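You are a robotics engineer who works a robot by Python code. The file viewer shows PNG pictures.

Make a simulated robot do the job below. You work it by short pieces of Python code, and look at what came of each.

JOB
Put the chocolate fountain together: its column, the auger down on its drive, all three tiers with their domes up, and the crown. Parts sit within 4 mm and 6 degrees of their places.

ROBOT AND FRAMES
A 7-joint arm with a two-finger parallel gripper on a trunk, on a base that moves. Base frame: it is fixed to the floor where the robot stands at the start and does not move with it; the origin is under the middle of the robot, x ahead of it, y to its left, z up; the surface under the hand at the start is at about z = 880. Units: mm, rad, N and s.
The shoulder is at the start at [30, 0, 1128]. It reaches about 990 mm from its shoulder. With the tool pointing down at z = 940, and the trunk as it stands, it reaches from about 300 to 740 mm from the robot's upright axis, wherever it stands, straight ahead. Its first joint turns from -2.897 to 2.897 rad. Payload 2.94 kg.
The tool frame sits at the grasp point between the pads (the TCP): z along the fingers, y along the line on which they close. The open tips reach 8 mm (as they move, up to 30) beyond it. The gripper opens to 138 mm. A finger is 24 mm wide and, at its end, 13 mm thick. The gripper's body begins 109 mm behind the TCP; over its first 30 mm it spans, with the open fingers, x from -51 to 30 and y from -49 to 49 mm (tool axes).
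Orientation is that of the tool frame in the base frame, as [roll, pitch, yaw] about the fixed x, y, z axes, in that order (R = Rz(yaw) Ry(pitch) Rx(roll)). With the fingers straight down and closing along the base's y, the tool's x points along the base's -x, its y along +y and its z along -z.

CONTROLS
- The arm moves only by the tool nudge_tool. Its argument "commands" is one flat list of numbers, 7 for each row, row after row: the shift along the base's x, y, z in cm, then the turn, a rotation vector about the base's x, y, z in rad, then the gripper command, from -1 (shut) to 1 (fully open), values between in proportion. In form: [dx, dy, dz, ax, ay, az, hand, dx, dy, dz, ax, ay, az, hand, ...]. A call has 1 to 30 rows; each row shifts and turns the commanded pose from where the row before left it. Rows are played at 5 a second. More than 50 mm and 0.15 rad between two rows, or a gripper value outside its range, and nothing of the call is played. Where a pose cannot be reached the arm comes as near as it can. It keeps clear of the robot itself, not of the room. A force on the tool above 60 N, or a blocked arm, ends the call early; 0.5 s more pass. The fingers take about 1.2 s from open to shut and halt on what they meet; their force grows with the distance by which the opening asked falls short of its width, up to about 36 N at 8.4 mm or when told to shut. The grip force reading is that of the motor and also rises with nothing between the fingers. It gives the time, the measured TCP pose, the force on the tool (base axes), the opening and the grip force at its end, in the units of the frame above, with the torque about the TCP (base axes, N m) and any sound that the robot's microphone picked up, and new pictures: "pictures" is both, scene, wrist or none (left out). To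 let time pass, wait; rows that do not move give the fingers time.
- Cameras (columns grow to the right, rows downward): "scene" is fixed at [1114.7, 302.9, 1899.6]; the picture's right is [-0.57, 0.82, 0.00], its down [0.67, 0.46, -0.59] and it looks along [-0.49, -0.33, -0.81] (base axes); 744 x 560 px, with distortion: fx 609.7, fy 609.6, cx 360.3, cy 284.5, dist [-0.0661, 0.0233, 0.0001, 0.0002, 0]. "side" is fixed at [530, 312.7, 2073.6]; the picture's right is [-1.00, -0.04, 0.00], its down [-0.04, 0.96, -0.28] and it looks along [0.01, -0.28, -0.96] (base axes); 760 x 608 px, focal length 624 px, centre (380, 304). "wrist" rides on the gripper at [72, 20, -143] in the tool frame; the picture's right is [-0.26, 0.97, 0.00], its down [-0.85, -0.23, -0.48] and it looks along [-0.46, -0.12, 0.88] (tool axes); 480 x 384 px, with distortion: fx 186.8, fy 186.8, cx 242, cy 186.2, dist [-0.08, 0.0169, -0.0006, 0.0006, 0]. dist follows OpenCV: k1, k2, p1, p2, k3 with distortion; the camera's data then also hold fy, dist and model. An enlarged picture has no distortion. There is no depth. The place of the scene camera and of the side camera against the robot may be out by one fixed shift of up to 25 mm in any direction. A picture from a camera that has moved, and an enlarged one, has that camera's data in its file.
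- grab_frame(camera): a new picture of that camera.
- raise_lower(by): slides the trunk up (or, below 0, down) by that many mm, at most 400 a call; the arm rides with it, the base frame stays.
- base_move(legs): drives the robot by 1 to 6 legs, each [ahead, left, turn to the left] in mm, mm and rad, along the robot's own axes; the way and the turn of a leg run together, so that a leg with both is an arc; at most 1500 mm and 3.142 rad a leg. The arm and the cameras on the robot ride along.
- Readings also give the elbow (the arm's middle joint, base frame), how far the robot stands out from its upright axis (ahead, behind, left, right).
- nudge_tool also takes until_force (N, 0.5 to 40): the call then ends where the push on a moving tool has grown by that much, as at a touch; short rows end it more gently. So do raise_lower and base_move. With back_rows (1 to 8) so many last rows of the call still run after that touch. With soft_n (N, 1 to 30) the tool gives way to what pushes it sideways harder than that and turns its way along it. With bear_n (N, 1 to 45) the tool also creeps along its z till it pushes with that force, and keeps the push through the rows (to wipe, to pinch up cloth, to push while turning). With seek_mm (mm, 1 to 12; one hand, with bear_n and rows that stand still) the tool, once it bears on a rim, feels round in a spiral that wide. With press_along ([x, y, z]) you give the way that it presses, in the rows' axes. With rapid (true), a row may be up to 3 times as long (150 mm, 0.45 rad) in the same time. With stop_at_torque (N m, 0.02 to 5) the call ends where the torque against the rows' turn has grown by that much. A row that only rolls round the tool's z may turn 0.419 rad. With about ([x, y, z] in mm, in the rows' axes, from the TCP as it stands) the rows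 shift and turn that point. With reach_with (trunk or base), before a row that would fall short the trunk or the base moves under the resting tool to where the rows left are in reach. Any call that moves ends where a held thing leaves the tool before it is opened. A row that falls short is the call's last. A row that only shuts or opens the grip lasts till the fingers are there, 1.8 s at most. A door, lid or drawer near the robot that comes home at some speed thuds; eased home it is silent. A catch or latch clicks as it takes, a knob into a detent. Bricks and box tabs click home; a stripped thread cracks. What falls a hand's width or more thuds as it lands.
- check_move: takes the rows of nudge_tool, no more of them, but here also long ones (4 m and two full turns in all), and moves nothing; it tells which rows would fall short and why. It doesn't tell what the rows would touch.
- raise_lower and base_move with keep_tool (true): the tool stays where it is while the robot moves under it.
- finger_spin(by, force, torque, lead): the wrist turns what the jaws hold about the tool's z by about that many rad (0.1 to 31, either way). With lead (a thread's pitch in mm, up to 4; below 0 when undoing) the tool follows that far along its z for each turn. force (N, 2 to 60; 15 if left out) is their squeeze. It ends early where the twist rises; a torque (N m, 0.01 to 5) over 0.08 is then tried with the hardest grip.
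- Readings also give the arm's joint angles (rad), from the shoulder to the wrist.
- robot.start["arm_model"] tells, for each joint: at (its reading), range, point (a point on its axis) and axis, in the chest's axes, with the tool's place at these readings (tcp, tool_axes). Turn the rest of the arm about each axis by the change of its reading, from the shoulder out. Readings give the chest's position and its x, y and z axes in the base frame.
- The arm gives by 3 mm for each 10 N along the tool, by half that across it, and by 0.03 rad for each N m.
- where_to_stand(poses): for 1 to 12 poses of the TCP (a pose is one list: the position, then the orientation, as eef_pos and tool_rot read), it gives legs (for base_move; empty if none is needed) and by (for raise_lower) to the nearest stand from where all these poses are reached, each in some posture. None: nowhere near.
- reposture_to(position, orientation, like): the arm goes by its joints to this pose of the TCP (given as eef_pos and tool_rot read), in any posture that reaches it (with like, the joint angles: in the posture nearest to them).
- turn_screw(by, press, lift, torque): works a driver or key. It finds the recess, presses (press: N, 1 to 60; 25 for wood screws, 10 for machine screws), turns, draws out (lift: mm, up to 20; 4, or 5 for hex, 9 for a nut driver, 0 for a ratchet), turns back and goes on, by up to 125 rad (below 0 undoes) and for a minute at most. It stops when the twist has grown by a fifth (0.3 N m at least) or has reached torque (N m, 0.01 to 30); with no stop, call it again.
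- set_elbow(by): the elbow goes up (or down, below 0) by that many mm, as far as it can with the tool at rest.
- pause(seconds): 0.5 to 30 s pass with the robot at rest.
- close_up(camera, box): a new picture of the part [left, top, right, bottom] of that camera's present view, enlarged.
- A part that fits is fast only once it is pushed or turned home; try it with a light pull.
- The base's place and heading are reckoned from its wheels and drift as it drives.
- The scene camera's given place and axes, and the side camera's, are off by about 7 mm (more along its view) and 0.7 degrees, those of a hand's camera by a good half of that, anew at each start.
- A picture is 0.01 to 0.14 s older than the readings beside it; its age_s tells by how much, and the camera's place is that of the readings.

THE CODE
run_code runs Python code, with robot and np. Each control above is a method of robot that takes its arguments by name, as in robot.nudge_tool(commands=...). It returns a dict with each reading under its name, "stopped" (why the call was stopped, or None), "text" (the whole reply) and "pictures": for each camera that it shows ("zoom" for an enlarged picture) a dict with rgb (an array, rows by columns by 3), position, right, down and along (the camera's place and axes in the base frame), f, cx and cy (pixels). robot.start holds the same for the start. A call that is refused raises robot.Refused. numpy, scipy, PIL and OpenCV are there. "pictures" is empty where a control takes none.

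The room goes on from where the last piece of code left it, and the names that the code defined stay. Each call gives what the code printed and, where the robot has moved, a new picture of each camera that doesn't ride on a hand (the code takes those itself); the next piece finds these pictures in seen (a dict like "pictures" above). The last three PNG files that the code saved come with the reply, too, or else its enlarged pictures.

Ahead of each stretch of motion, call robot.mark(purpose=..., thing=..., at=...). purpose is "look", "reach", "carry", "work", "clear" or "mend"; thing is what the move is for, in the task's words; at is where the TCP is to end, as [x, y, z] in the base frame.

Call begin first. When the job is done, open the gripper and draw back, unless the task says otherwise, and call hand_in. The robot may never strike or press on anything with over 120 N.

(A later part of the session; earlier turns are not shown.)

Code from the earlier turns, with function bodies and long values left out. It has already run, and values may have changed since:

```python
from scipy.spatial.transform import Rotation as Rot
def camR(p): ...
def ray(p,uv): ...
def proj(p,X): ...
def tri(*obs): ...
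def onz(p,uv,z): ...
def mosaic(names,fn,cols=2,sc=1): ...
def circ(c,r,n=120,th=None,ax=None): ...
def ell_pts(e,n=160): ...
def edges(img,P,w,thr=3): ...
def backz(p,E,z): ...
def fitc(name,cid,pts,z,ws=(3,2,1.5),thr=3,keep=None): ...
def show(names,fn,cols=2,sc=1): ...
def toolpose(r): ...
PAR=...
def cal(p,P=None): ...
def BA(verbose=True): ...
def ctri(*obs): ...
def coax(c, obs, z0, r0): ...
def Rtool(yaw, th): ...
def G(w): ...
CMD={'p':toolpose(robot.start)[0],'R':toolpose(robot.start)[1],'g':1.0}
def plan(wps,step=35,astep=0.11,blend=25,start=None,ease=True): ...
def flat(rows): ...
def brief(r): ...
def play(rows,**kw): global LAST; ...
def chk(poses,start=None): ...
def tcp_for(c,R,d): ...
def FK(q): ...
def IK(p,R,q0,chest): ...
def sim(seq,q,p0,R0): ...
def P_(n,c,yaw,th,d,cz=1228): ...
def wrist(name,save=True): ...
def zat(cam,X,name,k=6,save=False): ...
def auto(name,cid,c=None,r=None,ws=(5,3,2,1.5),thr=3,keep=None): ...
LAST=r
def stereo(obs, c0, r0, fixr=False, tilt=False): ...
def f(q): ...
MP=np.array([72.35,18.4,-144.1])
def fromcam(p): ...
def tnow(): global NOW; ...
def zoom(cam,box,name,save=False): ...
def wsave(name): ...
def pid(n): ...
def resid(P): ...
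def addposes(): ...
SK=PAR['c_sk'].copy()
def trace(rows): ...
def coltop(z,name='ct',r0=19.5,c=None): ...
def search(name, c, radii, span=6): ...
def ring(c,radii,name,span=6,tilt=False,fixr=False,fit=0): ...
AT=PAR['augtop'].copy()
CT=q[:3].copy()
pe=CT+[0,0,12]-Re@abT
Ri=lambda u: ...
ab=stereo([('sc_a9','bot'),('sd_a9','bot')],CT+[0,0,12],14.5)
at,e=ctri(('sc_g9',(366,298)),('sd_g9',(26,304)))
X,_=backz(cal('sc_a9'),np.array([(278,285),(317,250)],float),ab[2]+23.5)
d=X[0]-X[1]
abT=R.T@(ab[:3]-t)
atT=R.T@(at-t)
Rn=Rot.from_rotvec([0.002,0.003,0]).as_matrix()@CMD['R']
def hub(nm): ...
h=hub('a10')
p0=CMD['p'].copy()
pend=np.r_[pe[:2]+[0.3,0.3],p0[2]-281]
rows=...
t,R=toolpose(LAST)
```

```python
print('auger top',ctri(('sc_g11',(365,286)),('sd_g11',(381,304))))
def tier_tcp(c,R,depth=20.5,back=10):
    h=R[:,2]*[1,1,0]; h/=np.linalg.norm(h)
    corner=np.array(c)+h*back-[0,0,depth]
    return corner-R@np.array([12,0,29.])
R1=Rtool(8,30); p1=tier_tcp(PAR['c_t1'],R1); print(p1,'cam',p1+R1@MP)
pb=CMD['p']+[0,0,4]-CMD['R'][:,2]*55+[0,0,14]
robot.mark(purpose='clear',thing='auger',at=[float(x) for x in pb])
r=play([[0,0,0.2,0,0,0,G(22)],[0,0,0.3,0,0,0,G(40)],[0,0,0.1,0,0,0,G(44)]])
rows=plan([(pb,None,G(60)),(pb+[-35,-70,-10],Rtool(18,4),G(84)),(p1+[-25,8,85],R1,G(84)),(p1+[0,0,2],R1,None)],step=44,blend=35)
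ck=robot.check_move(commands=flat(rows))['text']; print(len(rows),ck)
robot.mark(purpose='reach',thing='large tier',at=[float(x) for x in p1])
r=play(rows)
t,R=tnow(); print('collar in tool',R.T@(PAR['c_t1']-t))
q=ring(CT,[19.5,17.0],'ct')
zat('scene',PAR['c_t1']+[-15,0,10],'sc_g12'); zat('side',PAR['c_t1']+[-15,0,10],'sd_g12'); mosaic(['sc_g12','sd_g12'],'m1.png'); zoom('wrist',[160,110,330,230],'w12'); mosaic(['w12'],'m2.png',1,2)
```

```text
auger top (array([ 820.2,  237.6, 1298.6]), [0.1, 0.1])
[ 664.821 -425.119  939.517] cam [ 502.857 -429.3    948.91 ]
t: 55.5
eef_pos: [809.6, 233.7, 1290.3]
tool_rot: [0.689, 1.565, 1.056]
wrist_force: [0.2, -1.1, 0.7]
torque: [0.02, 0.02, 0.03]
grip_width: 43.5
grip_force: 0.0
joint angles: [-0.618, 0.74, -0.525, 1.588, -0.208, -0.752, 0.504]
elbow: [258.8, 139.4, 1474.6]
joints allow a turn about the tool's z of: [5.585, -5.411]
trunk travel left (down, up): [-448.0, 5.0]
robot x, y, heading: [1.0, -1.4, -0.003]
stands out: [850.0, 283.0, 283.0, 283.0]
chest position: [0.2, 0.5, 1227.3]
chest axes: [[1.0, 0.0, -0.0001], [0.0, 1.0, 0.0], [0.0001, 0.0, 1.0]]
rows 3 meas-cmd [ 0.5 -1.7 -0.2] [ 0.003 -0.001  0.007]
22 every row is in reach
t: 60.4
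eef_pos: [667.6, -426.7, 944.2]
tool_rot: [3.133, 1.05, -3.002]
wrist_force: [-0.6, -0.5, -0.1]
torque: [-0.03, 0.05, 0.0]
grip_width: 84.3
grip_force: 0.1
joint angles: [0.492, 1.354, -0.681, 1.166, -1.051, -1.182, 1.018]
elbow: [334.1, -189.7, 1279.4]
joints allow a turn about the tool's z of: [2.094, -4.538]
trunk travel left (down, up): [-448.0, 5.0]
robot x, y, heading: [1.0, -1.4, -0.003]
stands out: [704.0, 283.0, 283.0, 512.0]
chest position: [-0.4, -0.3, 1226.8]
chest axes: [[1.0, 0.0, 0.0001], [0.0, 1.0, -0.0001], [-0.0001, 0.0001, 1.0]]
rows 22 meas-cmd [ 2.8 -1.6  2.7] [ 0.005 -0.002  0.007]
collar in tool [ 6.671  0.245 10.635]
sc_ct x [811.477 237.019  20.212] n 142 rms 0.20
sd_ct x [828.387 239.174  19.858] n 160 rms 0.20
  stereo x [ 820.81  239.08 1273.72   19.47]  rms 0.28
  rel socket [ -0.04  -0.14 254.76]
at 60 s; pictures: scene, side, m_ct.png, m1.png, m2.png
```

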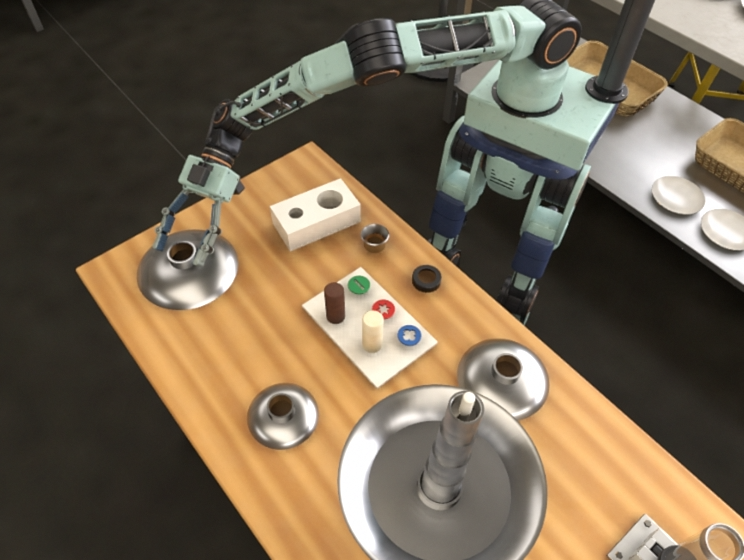

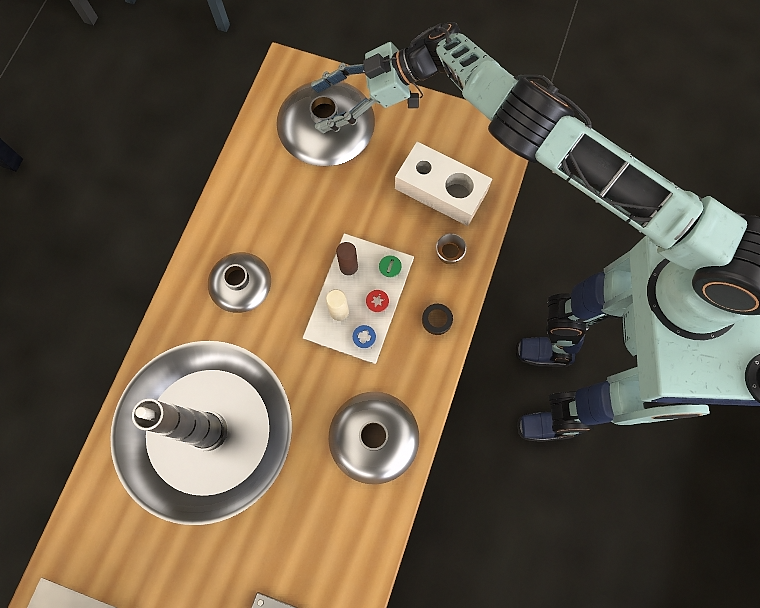

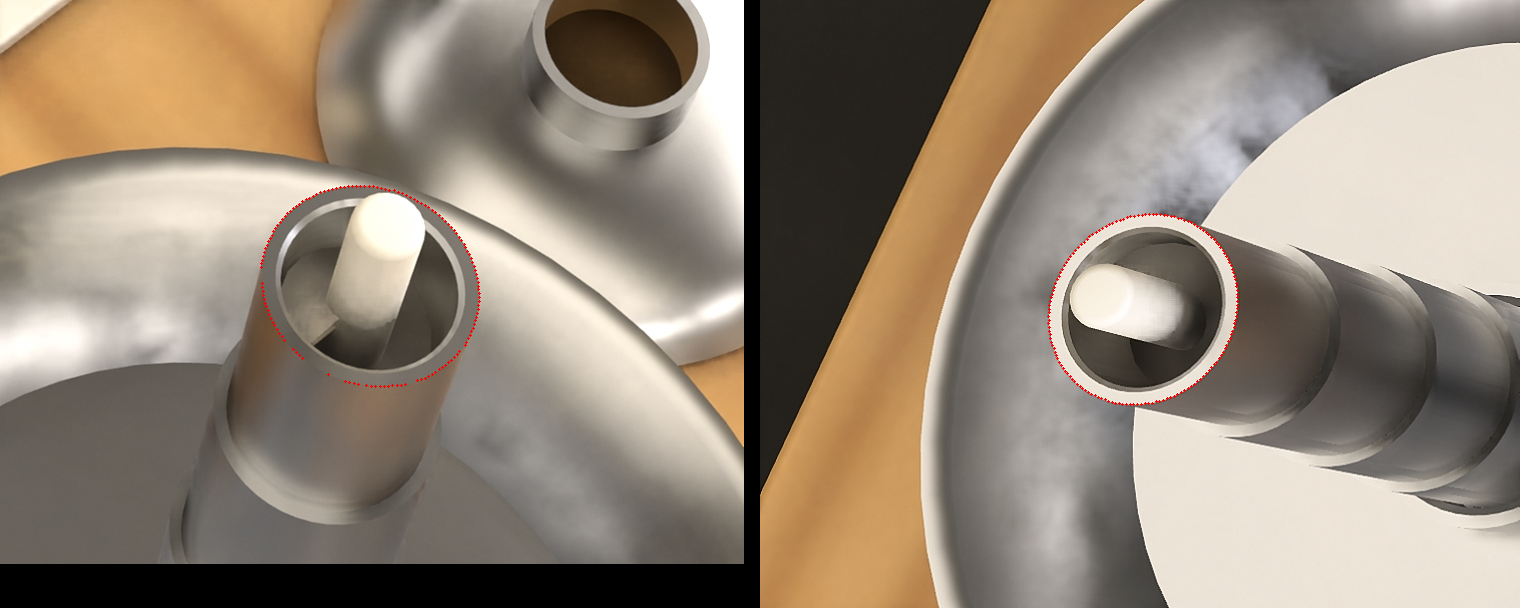

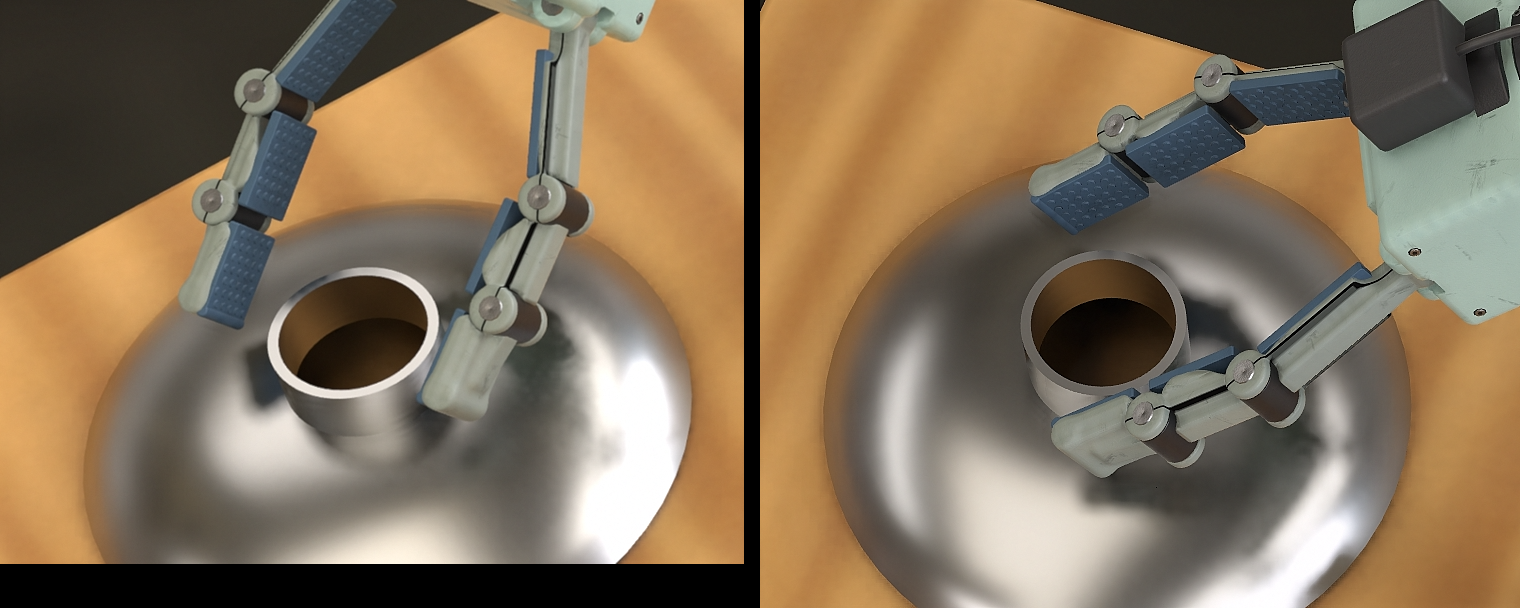

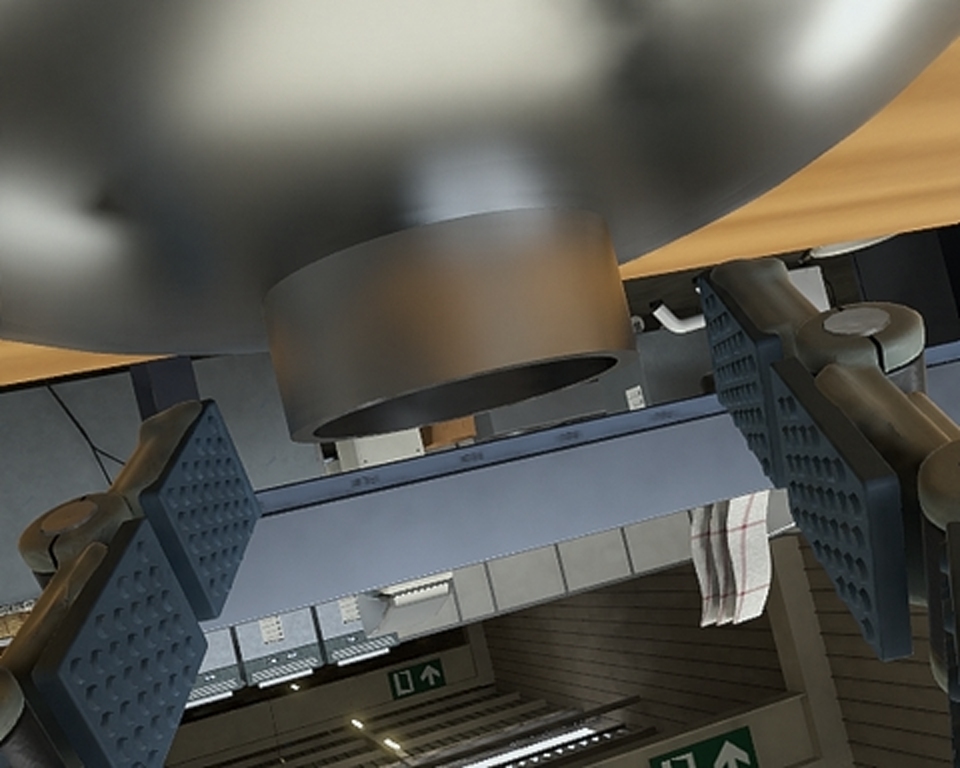

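```python
print('auger top',ctri(('sc_ct',(388,224)),('sd_ct',(342,296))),'in holder',at if False else AT[2]-PAR['c_col'][2])
def hand(sc,sd,Dl,Dr,Pl,Pr):
    X=[ctri((sc,a),(sd,b)) for a,b in(Dl,Dr,Pl,Pr)]; print([x[1] for x in X]); X=[x[0] for x in X]
    t,R=toolpose(LAST); mD=(X[0]+X[1])/2; print('D mid in tool',R.T@(mD-t),'P mid',R.T@((X[2]+X[3])/2-t)); return mD
mD=hand('sc_g12','sd_g12',((210,200),(356,125)),((491,307),(383,412)),((255,90),(454,74)),((539,198),(484,371)))
t,R=toolpose(LAST)
X,e=ctri(('sc_g12',(240,328)),('sd_g12',(315,233))); print('pad corner',X,e,R.T@(X-t))
X,e=ctri(('sc_g12',(273,237)),('sd_g12',(388,196))); print('pad rear corner',X,e,R.T@(X-t))
print('collar rel D',R.T@(PAR['c_t1']-mD))
print(coax(PAR['c_t1'],[('sc_g12',[(355,435),(300,420)]),('w12',[(220,109),(133,147),(280,104)])],913,28.5))
```

```text
auger top (array([ 820.4,  238.9, 1297.5]), [0.2, 0.2]) in holder 23.887268506161263
[[0.2, 0.2], [0.2, 0.2], [0.2, 0.2], [0.3, 0.3]]
D mid in tool [-13.875   0.376 -13.794] P mid [-13.256   0.255 -53.563]
pad corner [ 687.6 -467.7  921.6] [0.1, 0.1] [ 12.588 -43.584  23.103]
pad rear corner [ 660.7 -470.8  940.8] [0.5, 0.5] [  9.402 -42.627  -9.924]
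collar rel D [18.472  1.49  24.036]
(array([914.9,  28.2]), np.float64(1.17))
at 60 s; pictures: none, as the robot has not moved
```

```python
r=play([[-0.2,0.02,-0.35,0,0,0,G(76)],[0,0,-0.15,0,0,0,G(68)],[0,0,0,0,0,0,-1]])
tnow(); zoom('wrist',[160,110,330,230],'wa')
if 53<r['grip_width']<59:
    robot.mark(purpose='carry',thing='large tier',at=[float(x) for x in tier_tcp([*CT[:2],1106],Rtool(17,30))])
    r=play(plan([(CMD['p']+[3,8,55],None,None)],step=16))
    t,R=tnow(); zoom('wrist',[160,110,330,230],'wb'); mosaic(['wa','wb'],'m2.png',2,1.5)
    q=ring(PAR['c_t1']+[2,9,53],[24.9,28.5],'t',tilt=True)
```

```text
t: 62.0
eef_pos: [663.4, -425.6, 937.7]
tool_rot: [3.135, 1.05, -3.0]
wrist_force: [0.2, -1.3, 0.2]
torque: [0.02, 0.04, 0.06]
grip_width: 56.3
grip_force: 35.2
joint angles: [0.496, 1.363, -0.675, 1.173, -1.044, -1.185, 1.0]
elbow: [340.2, -188.3, 1273.2]
joints allow a turn about the tool's z of: [2.094, -4.538]
trunk travel left (down, up): [-448.0, 5.0]
robot x, y, heading: [1.0, -1.4, -0.003]
stands out: [701.0, 283.0, 283.0, 512.0]
chest position: [-0.3, -0.4, 1226.8]
chest axes: [[1.0, 0.0, 0.0], [0.0, 1.0, 0.0], [0.0, 0.0, 1.0]]
rows 3 meas-cmd [ 0.6 -0.7  1.2] [ 0.004 -0.002  0.008]
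t: 63.6
eef_pos: [665.5, -418.7, 991.9]
tool_rot: [3.136, 1.047, -3.001]
wrist_force: [-0.4, 0.6, -2.5]
torque: [-0.05, -0.01, -0.01]
grip_width: 56.3
grip_force: 35.0
joint angles: [0.442, 1.257, -0.723, 1.26, -1.077, -1.208, 1.047]
elbow: [335.1, -170.5, 1315.3]
joints allow a turn about the tool's z of: [1.92, -4.712]
trunk travel left (down, up): [-448.0, 5.0]
robot x, y, heading: [1.0, -1.4, -0.003]
stands out: [703.0, 283.0, 283.0, 503.0]
chest position: [-0.7, 0.6, 1227.7]
chest axes: [[1.0, 0.0, -0.0002], [0.0, 1.0, 0.0002], [0.0002, -0.0002, 1.0]]
rows 6 meas-cmd [-0.3 -1.8  0.4] [0.003 0.001 0.006]
sc_t x [ 676.889 -438.272   25.624] n 144 rms 0.35
sd_t x [ 680.634 -430.538   25.444] n 141 rms 0.39
  stereo x [ 676.67 -415.81  989.12   24.86] [0.001 0.004] rms 0.35
  rel socket [-144.18 -655.04  -29.84]
at 64 s; pictures: scene, side, m2.png, m_t.png
```

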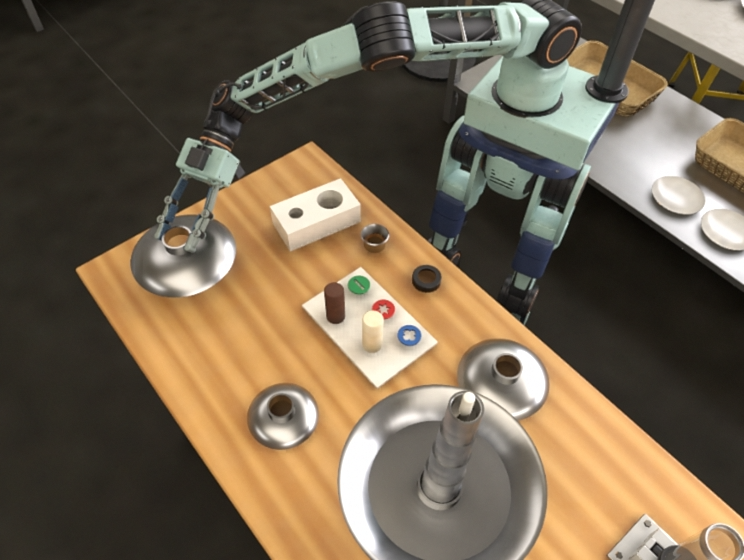

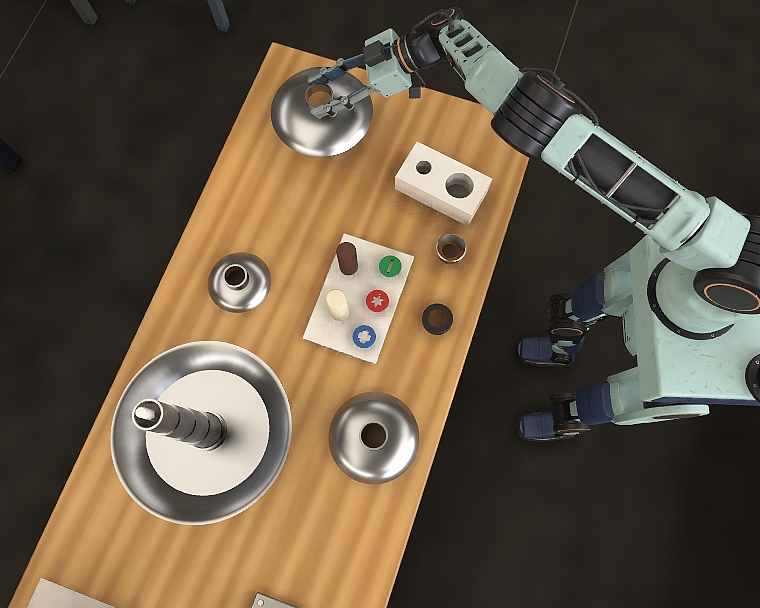

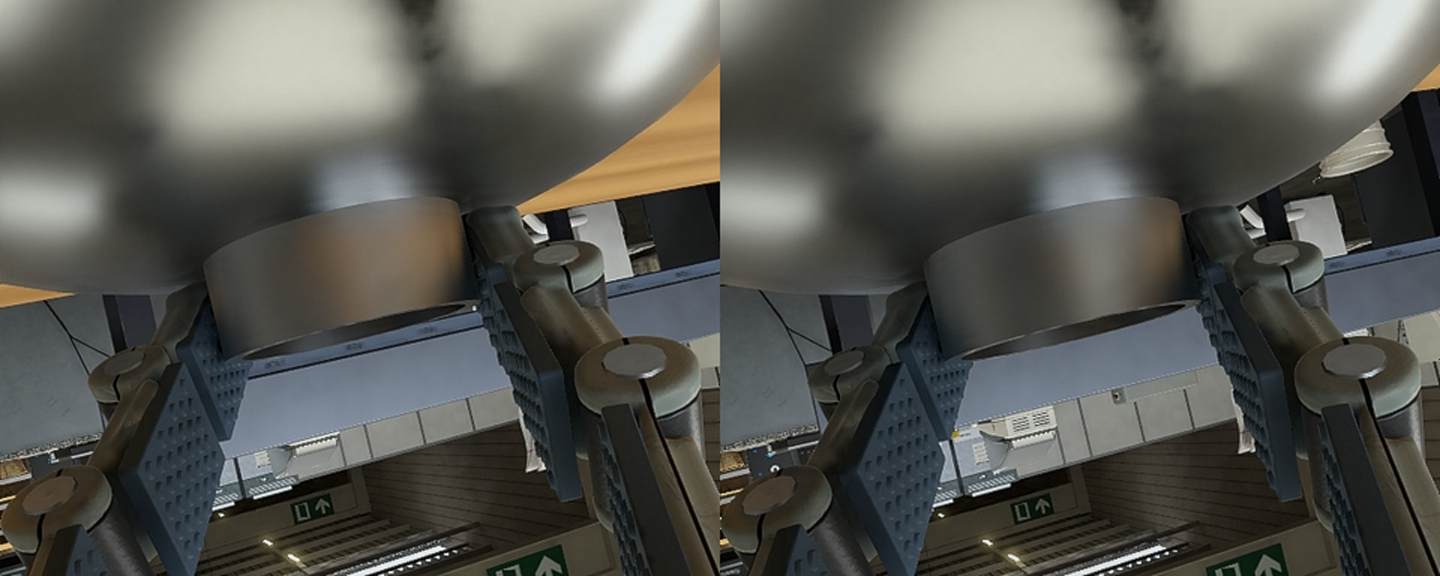

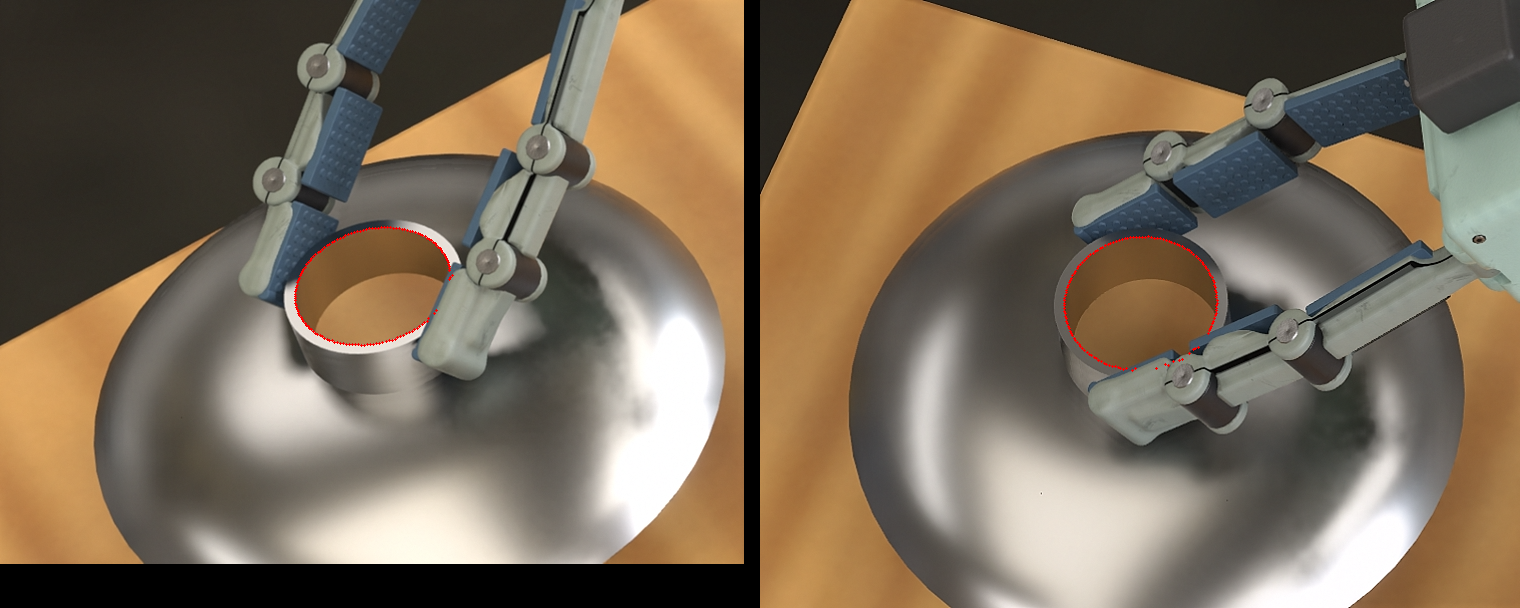

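```python
def carry_over(c,rdome,height,yaw_end=35,gap=31,step=31,pre=[]):
    global cT
    t,R=toolpose(LAST); cT=R.T@(c-t)
    y0=np.degrees(np.arctan2(CMD['R'][1,2],CMD['R'][0,2]))
    Ri=lambda u:Rot.from_rotvec([0,0,np.radians(yaw_end-y0)*u]).as_matrix()@CMD['R']
    Re=Rot.from_rotvec([0,0,np.radians(yaw_end-y0)]).as_matrix()@R
    ce=CT+[0,0,gap]; ch=np.r_[CT[:2],1297.5+height+17]
    d=(ce-c)*[1,1,0]; d/=np.linalg.norm(d)
    w=[(pp-Ri(u)@cT,Ri(u),None) for pp,u in pre]+[(ch-d*(rdome+35)+[0,0,3]-Ri(0.85)@cT,Ri(0.85),None),(ch-Re@cT,Re,None),(ce-Re@cT,Re,None)]
    rows=plan(w,step=step,blend=28)
    for p,R_ in trace(rows)[-13:]:
        x=p+R_@cT; print('(%.0f %.0f)'%(np.hypot(*(x-CT)[:2]),x[2]-height-1297.5),end=' ')
    ck=robot.check_move(commands=flat(rows))['text']; print(len(rows),ck); assert ck.startswith('every')
    return rows
rows=carry_over(q[:3],105,54)
r=play(rows)
t,R=toolpose(LAST); tnow(); zoom('wrist',[160,110,330,230],'wc'); mosaic(['wb','wc'],'m2.png',2,1.5)
q=ring(t+R@cT,[24.9,28.5],'t',tilt=True); print(q[:3]-CT)
```

```text
(247 -58) (222 -40) (198 -22) (173 -4) (148 12) (119 19) (89 19) (58 18) (28 18) (6 9) (0 -16) (0 -37) (0 -47) 30 every row is in reach
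t: 70.7
eef_pos: [813.3, 230.9, 1308.8]
tool_rot: [3.129, 1.046, -2.531]
wrist_force: [0.7, 0.3, -2.6]
torque: [-0.01, 0.01, -0.01]
grip_width: 56.3
grip_force: 35.2
joint angles: [-0.565, 0.785, -0.792, 1.124, -1.632, -0.81, 1.906]
elbow: [274.2, 124.0, 1465.0]
joints allow a turn about the tool's z of: [1.047, -4.887]
trunk travel left (down, up): [-448.0, 5.0]
robot x, y, heading: [1.0, -1.4, -0.003]
stands out: [863.0, 283.0, 283.0, 283.0]
chest position: [1.2, 0.6, 1226.9]
chest axes: [[1.0, 0.0, -0.0004], [0.0, 1.0, -0.0001], [0.0004, 0.0001, 1.0]]
rows 30 meas-cmd [ 1.2 -0.5  1.4] [0.002 0.003 0.005]
sc_t x [813.468 233.858  25.922] n 138 rms 0.27
sd_t x [829.915 236.26   25.341] n 155 rms 0.27
  stereo x [ 822.4   235.97 1304.73   24.93] [ 0.005 -0.004] rms 0.30
  rel socket [  1.55  -3.26 285.77]
[ 1.634 -3.113 31.066]
at 71 s; pictures: scene, side, m2.png, m_t.png
```

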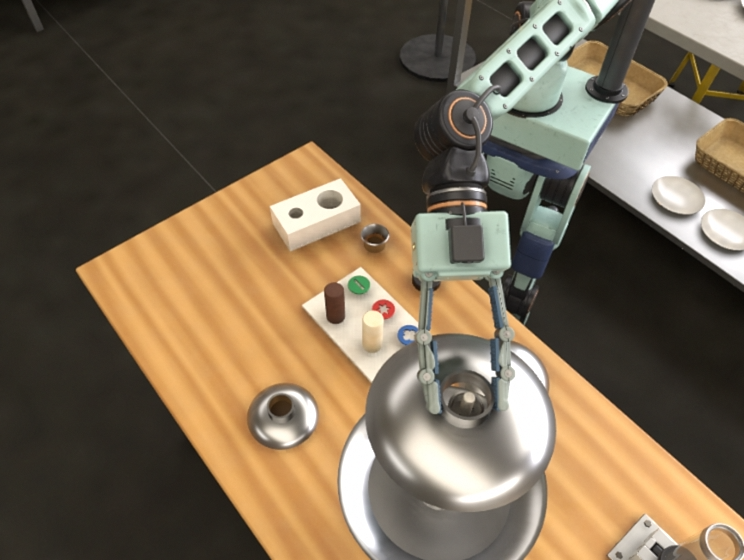

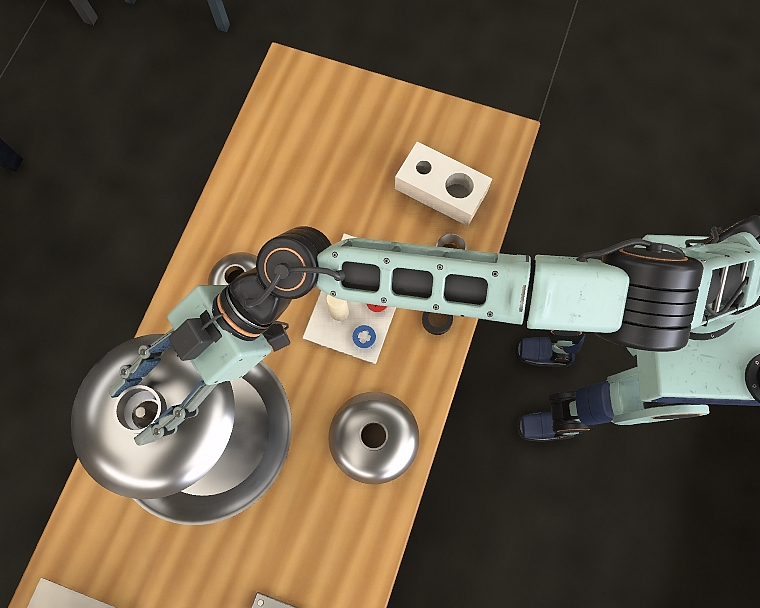

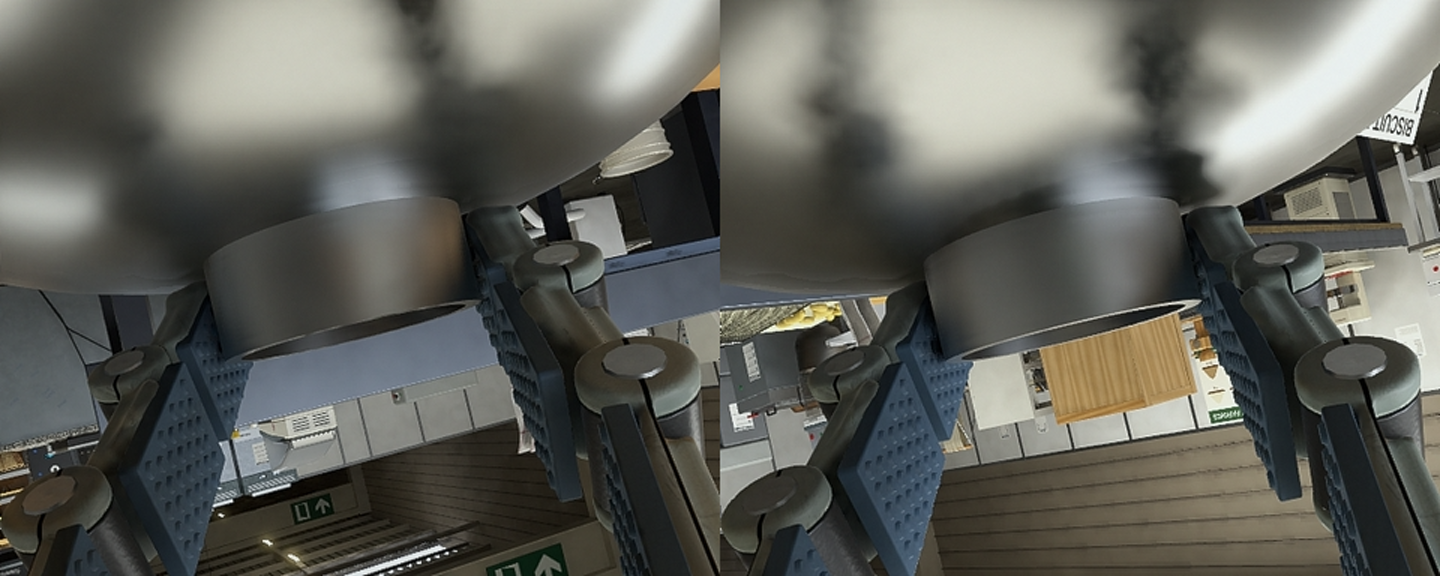

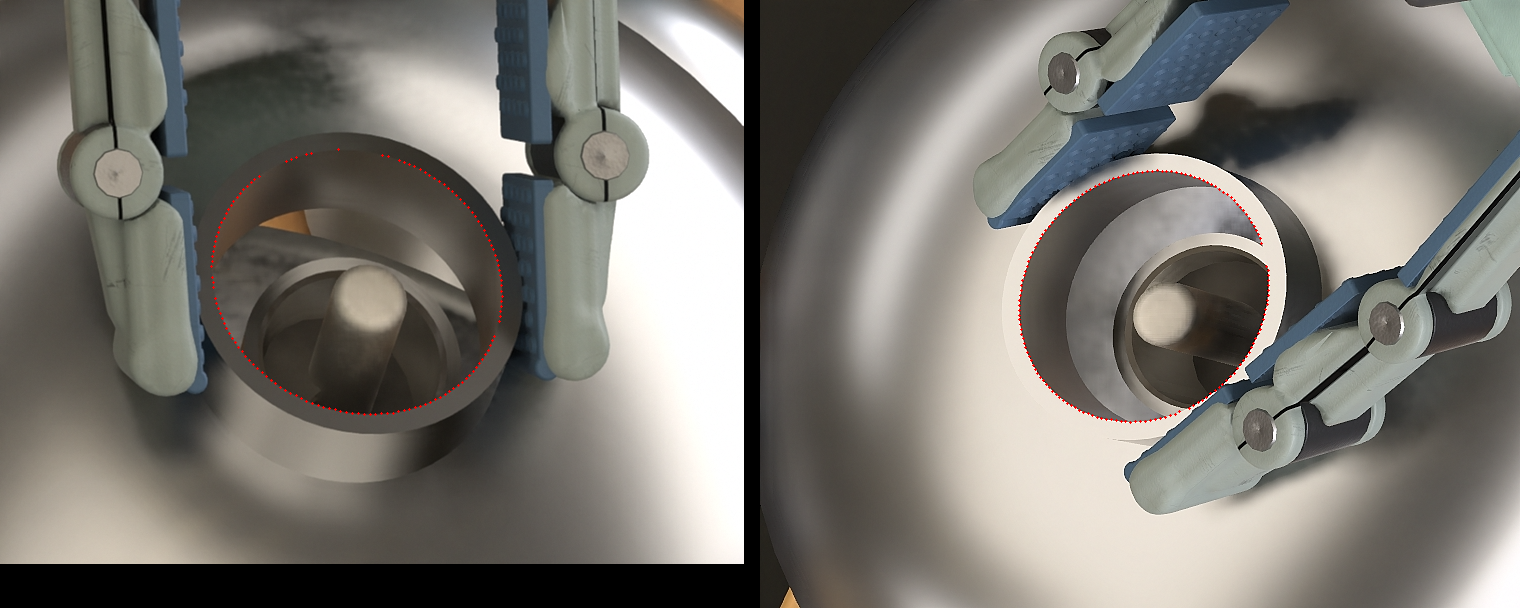

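```python
t,R=toolpose(LAST); cT=R.T@(q[:3]-t)
Rn=Rot.from_rotvec([-0.003,-0.004,0]).as_matrix()@CMD['R']
p0=CMD['p']+[-1.2,2.6,0]
r=play(plan([(p0+[0,0,-8],Rn,None),(p0+[0,0,-126],None,None)],step=15,blend=4))
t,R=toolpose(LAST); tnow()
q=ring(t+R@cT,[24.9,28.5],'t',tilt=True,span=3); print(q[:3]-CT)
qc=ring(CT,[19.5,17.0],'ct')
```

```text
t: 73.2
eef_pos: [811.4, 231.4, 1182.4]
tool_rot: [-3.137, 1.047, -2.517]
wrist_force: [0.0, 0.7, -3.3]
torque: [-0.04, 0.03, 0.0]
grip_width: 56.3
grip_force: 35.1
joint angles: [-0.553, 0.874, -0.679, 1.319, -1.325, -0.71, 1.497]
elbow: [291.9, 137.4, 1438.7]
joints allow a turn about the tool's z of: [1.571, -5.411]
trunk travel left (down, up): [-448.0, 5.0]
robot x, y, heading: [1.0, -1.4, -0.003]
stands out: [860.0, 283.0, 283.0, 283.0]
chest position: [1.4, 0.6, 1226.9]
chest axes: [[1.0, 0.0, -0.0006], [0.0, 1.0, -0.0001], [0.0006, 0.0001, 1.0]]
rows 11 meas-cmd [ 0.5 -2.6  1. ] [-0.001  0.001  0.004]
sc_t x [811.561 235.206  25.741] n 94 rms 0.27
sd_t x [826.383 236.647  25.409] n 103 rms 0.33
  stereo x [ 820.01  237.04 1178.41   24.93] [-0.015  0.006] rms 0.26
  rel socket [ -0.84  -2.19 159.45]
[ -0.761  -2.042 -95.249]
sc_ct x [811.444 237.013  20.222] n 110 rms 0.22
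sd_ct x [828.386 239.173  19.852] n 160 rms 0.18
  stereo x [ 820.79  239.09 1273.77   19.47]  rms 0.28
  rel socket [ -0.06  -0.13 254.81]
at 73 s; pictures: scene, side, m_t.png, m_ct.png
```

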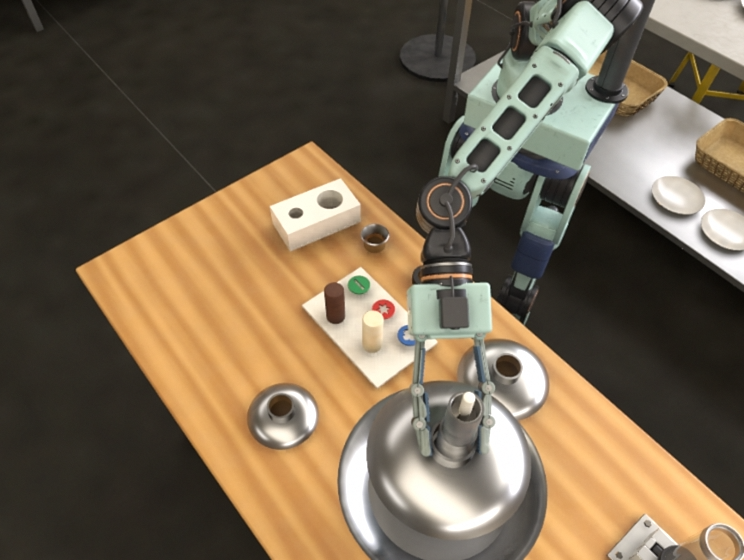

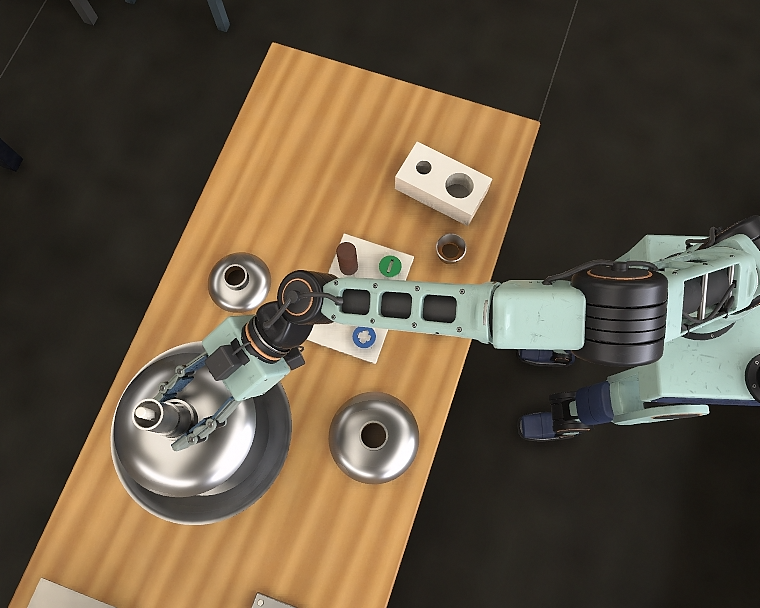

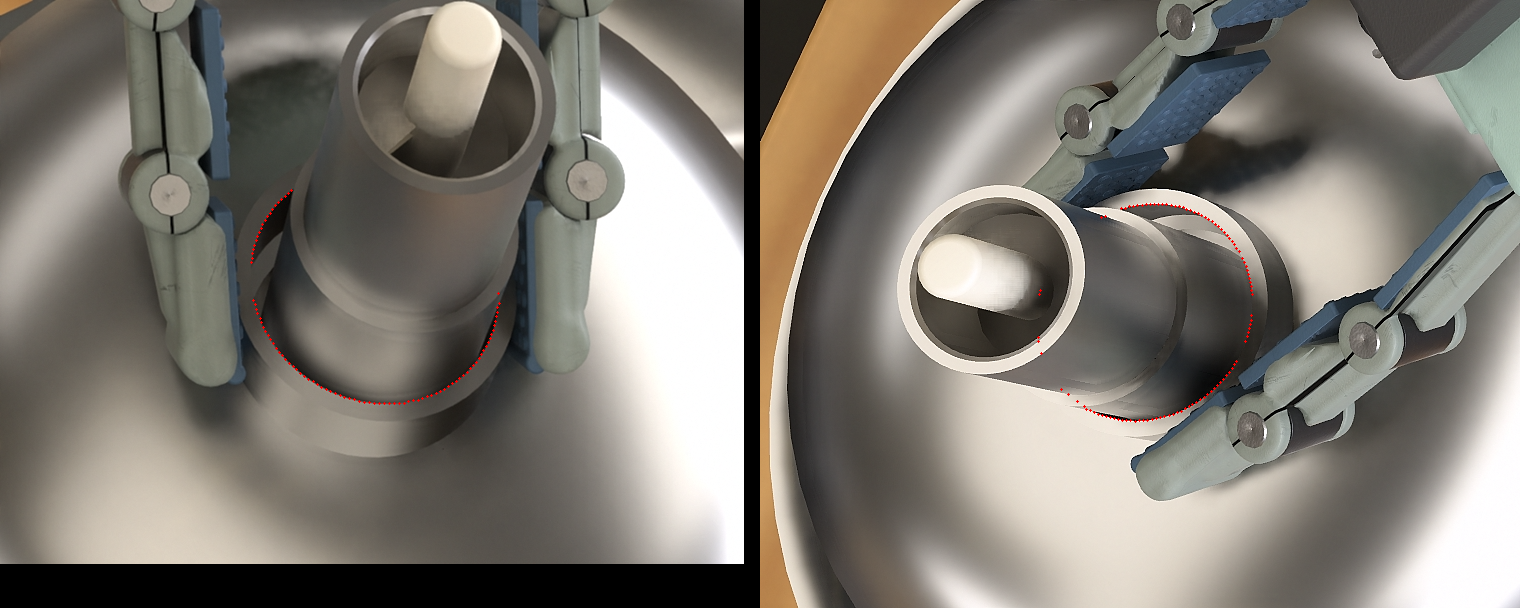

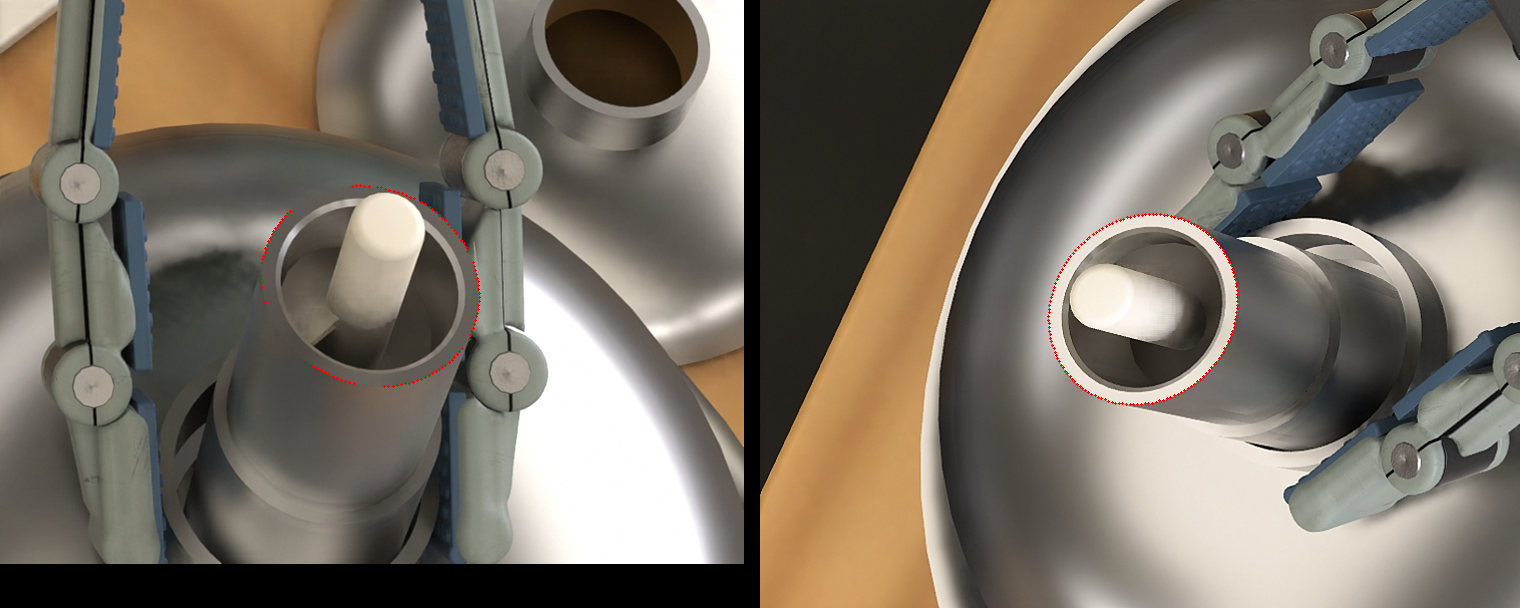

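```python
t,R=toolpose(LAST); cT=R.T@(q[:3]-t)
def meas(radii,span=2.5):
    t,R=toolpose(LAST); tnow(); q=ring(t+R@cT,radii,'t',span=span,fixr=True); print('OFF',q[:3]-CT); return q[:3]
r=play([[0.07,0.2,-0.25,0,0,0,-1]])
c=meas([24.93,28.5])
if np.hypot(*(c-CT)[:2])<0.9:
    d=(CT-c)[:2]/10
    rows=[[d[0],d[1],-0.25,0,0,0,-1]]+[[0,0,-0.25,0,0,0,-1]]*3+[[0,0,-0.5,0,0,0,-1]]*11+[[0,0,-0.25,0,0,0,-1]]*4
    r=play(rows,until_force=7)
    c=meas([24.93,28.5])
```

```text
t: 73.8
eef_pos: [809.9, 233.9, 1179.4]
tool_rot: [-3.139, 1.047, -2.517]
wrist_force: [0.4, -0.6, -2.5]
torque: [0.01, 0.0, -0.03]
grip_width: 56.3
grip_force: 34.7
joint angles: [-0.555, 0.878, -0.675, 1.319, -1.319, -0.707, 1.492]
elbow: [289.7, 136.2, 1437.1]
joints allow a turn about the tool's z of: [1.571, -5.411]
trunk travel left (down, up): [-448.0, 5.0]
robot x, y, heading: [1.0, -1.4, -0.003]
stands out: [860.0, 283.0, 285.0, 283.0]
chest position: [1.4, 0.8, 1226.9]
chest axes: [[1.0, 0.0, -0.0005], [0.0, 1.0, -0.0003], [0.0005, 0.0003, 1.0]]
rows 1 meas-cmd [-1.7 -2.1  0.5] [-0.     0.002  0.006]
sc_t x [811.501 237.932  25.726] n 98 rms 0.29
sd_t x [826.301 239.336  25.383] n 104 rms 0.31
  stereo x [ 819.89  239.7  1175.58   24.93]  rms 0.34
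  rel socket [ -0.96   0.47 156.62]
OFF [ -0.878   0.619 -98.082]
at 74 s; pictures: scene, side, m_t.png
```

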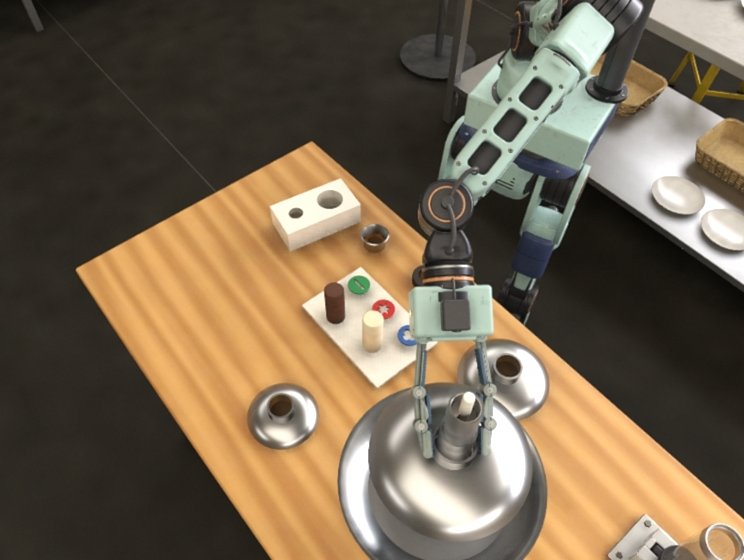

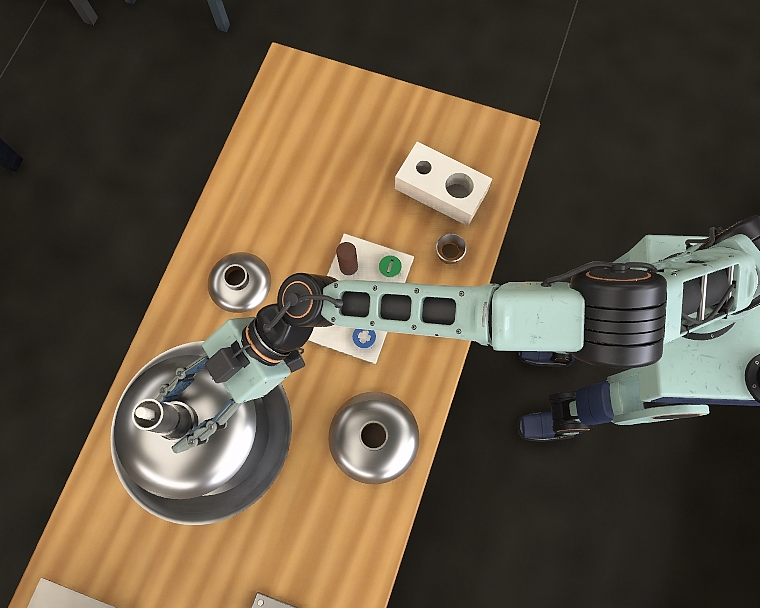

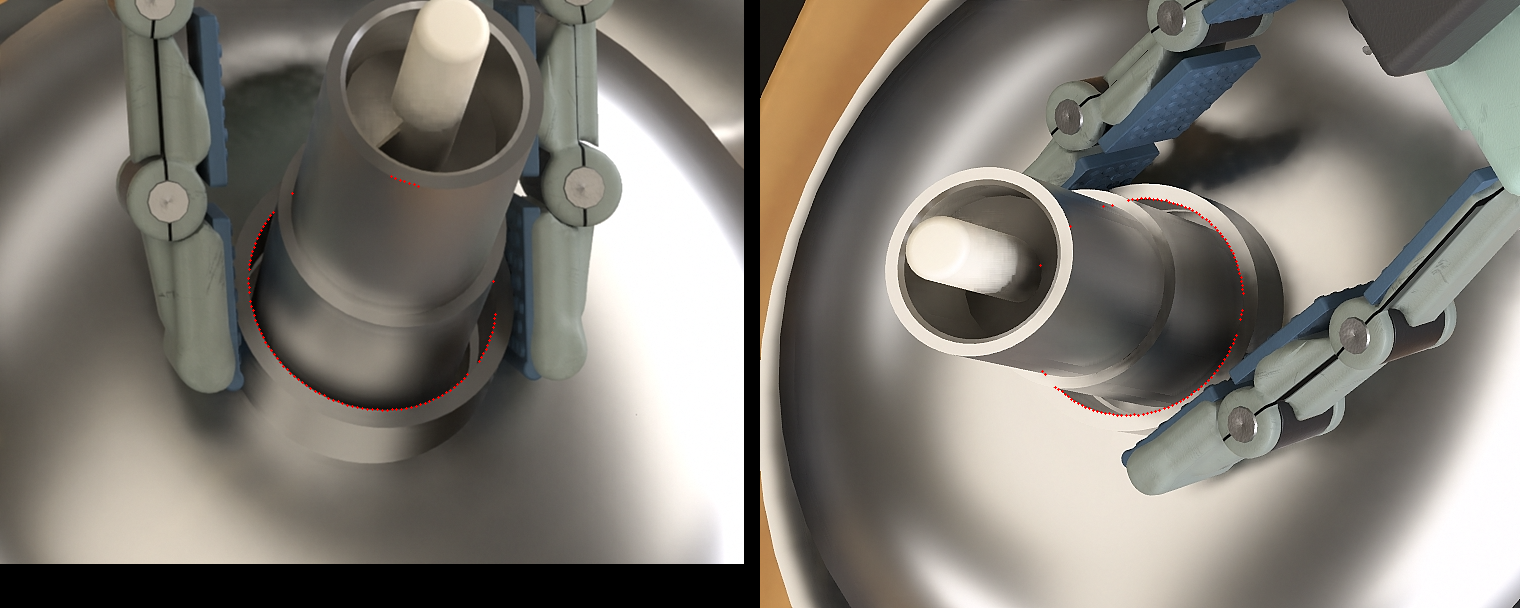

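```python
rows=[[0.08,-0.06,-0.1,0,0,0,-1]]+[[0,0,-0.25,0,0,0,-1]]*4+[[0,0,-0.5,0,0,0,-1]]*10+[[0,0,-0.25,0,0,0,-1]]*5
r=play(rows,until_force=7)
c=meas([24.93,28.5])
```

```text
t: 78.6
eef_pos: [812.2, 234.3, 1111.6]
tool_rot: [3.136, 1.051, -2.525]
wrist_force: [-0.3, 0.3, 1.1]
torque: [0.03, 0.08, 0.06]
grip_width: 56.3
grip_force: 35.3
joint angles: [-0.532, 0.979, -0.634, 1.34, -1.138, -0.71, 1.312]
elbow: [308.9, 143.4, 1404.8]
joints allow a turn about the tool's z of: [1.745, -5.411]
trunk travel left (down, up): [-449.0, 5.0]
robot x, y, heading: [1.0, -1.4, -0.003]
stands out: [862.0, 283.0, 285.0, 283.0]
chest position: [0.9, 0.5, 1227.4]
chest axes: [[1.0, 0.0, 0.0], [0.0, 1.0, 0.0], [0.0, 0.0, 1.0]]
stopped in row 20: the force on the tool changed by as much as was asked; the commanded pose now lies on the row's line, as far along as the tool got
rows 20 meas-cmd [-0.2 -1.1  6.2] [0.005 0.001 0.005]
sc_t x [814.01  237.333  25.663] n 92 rms 0.28
sd_t x [827.452 238.32   25.352] n 92 rms 0.36
  stereo x [ 821.83  238.96 1107.66   24.93]  rms 0.36
  rel socket [ 0.98 -0.26 88.7 ]
OFF [   1.06    -0.118 -165.999]
at 79 s; pictures: scene, side, m_t.png
```

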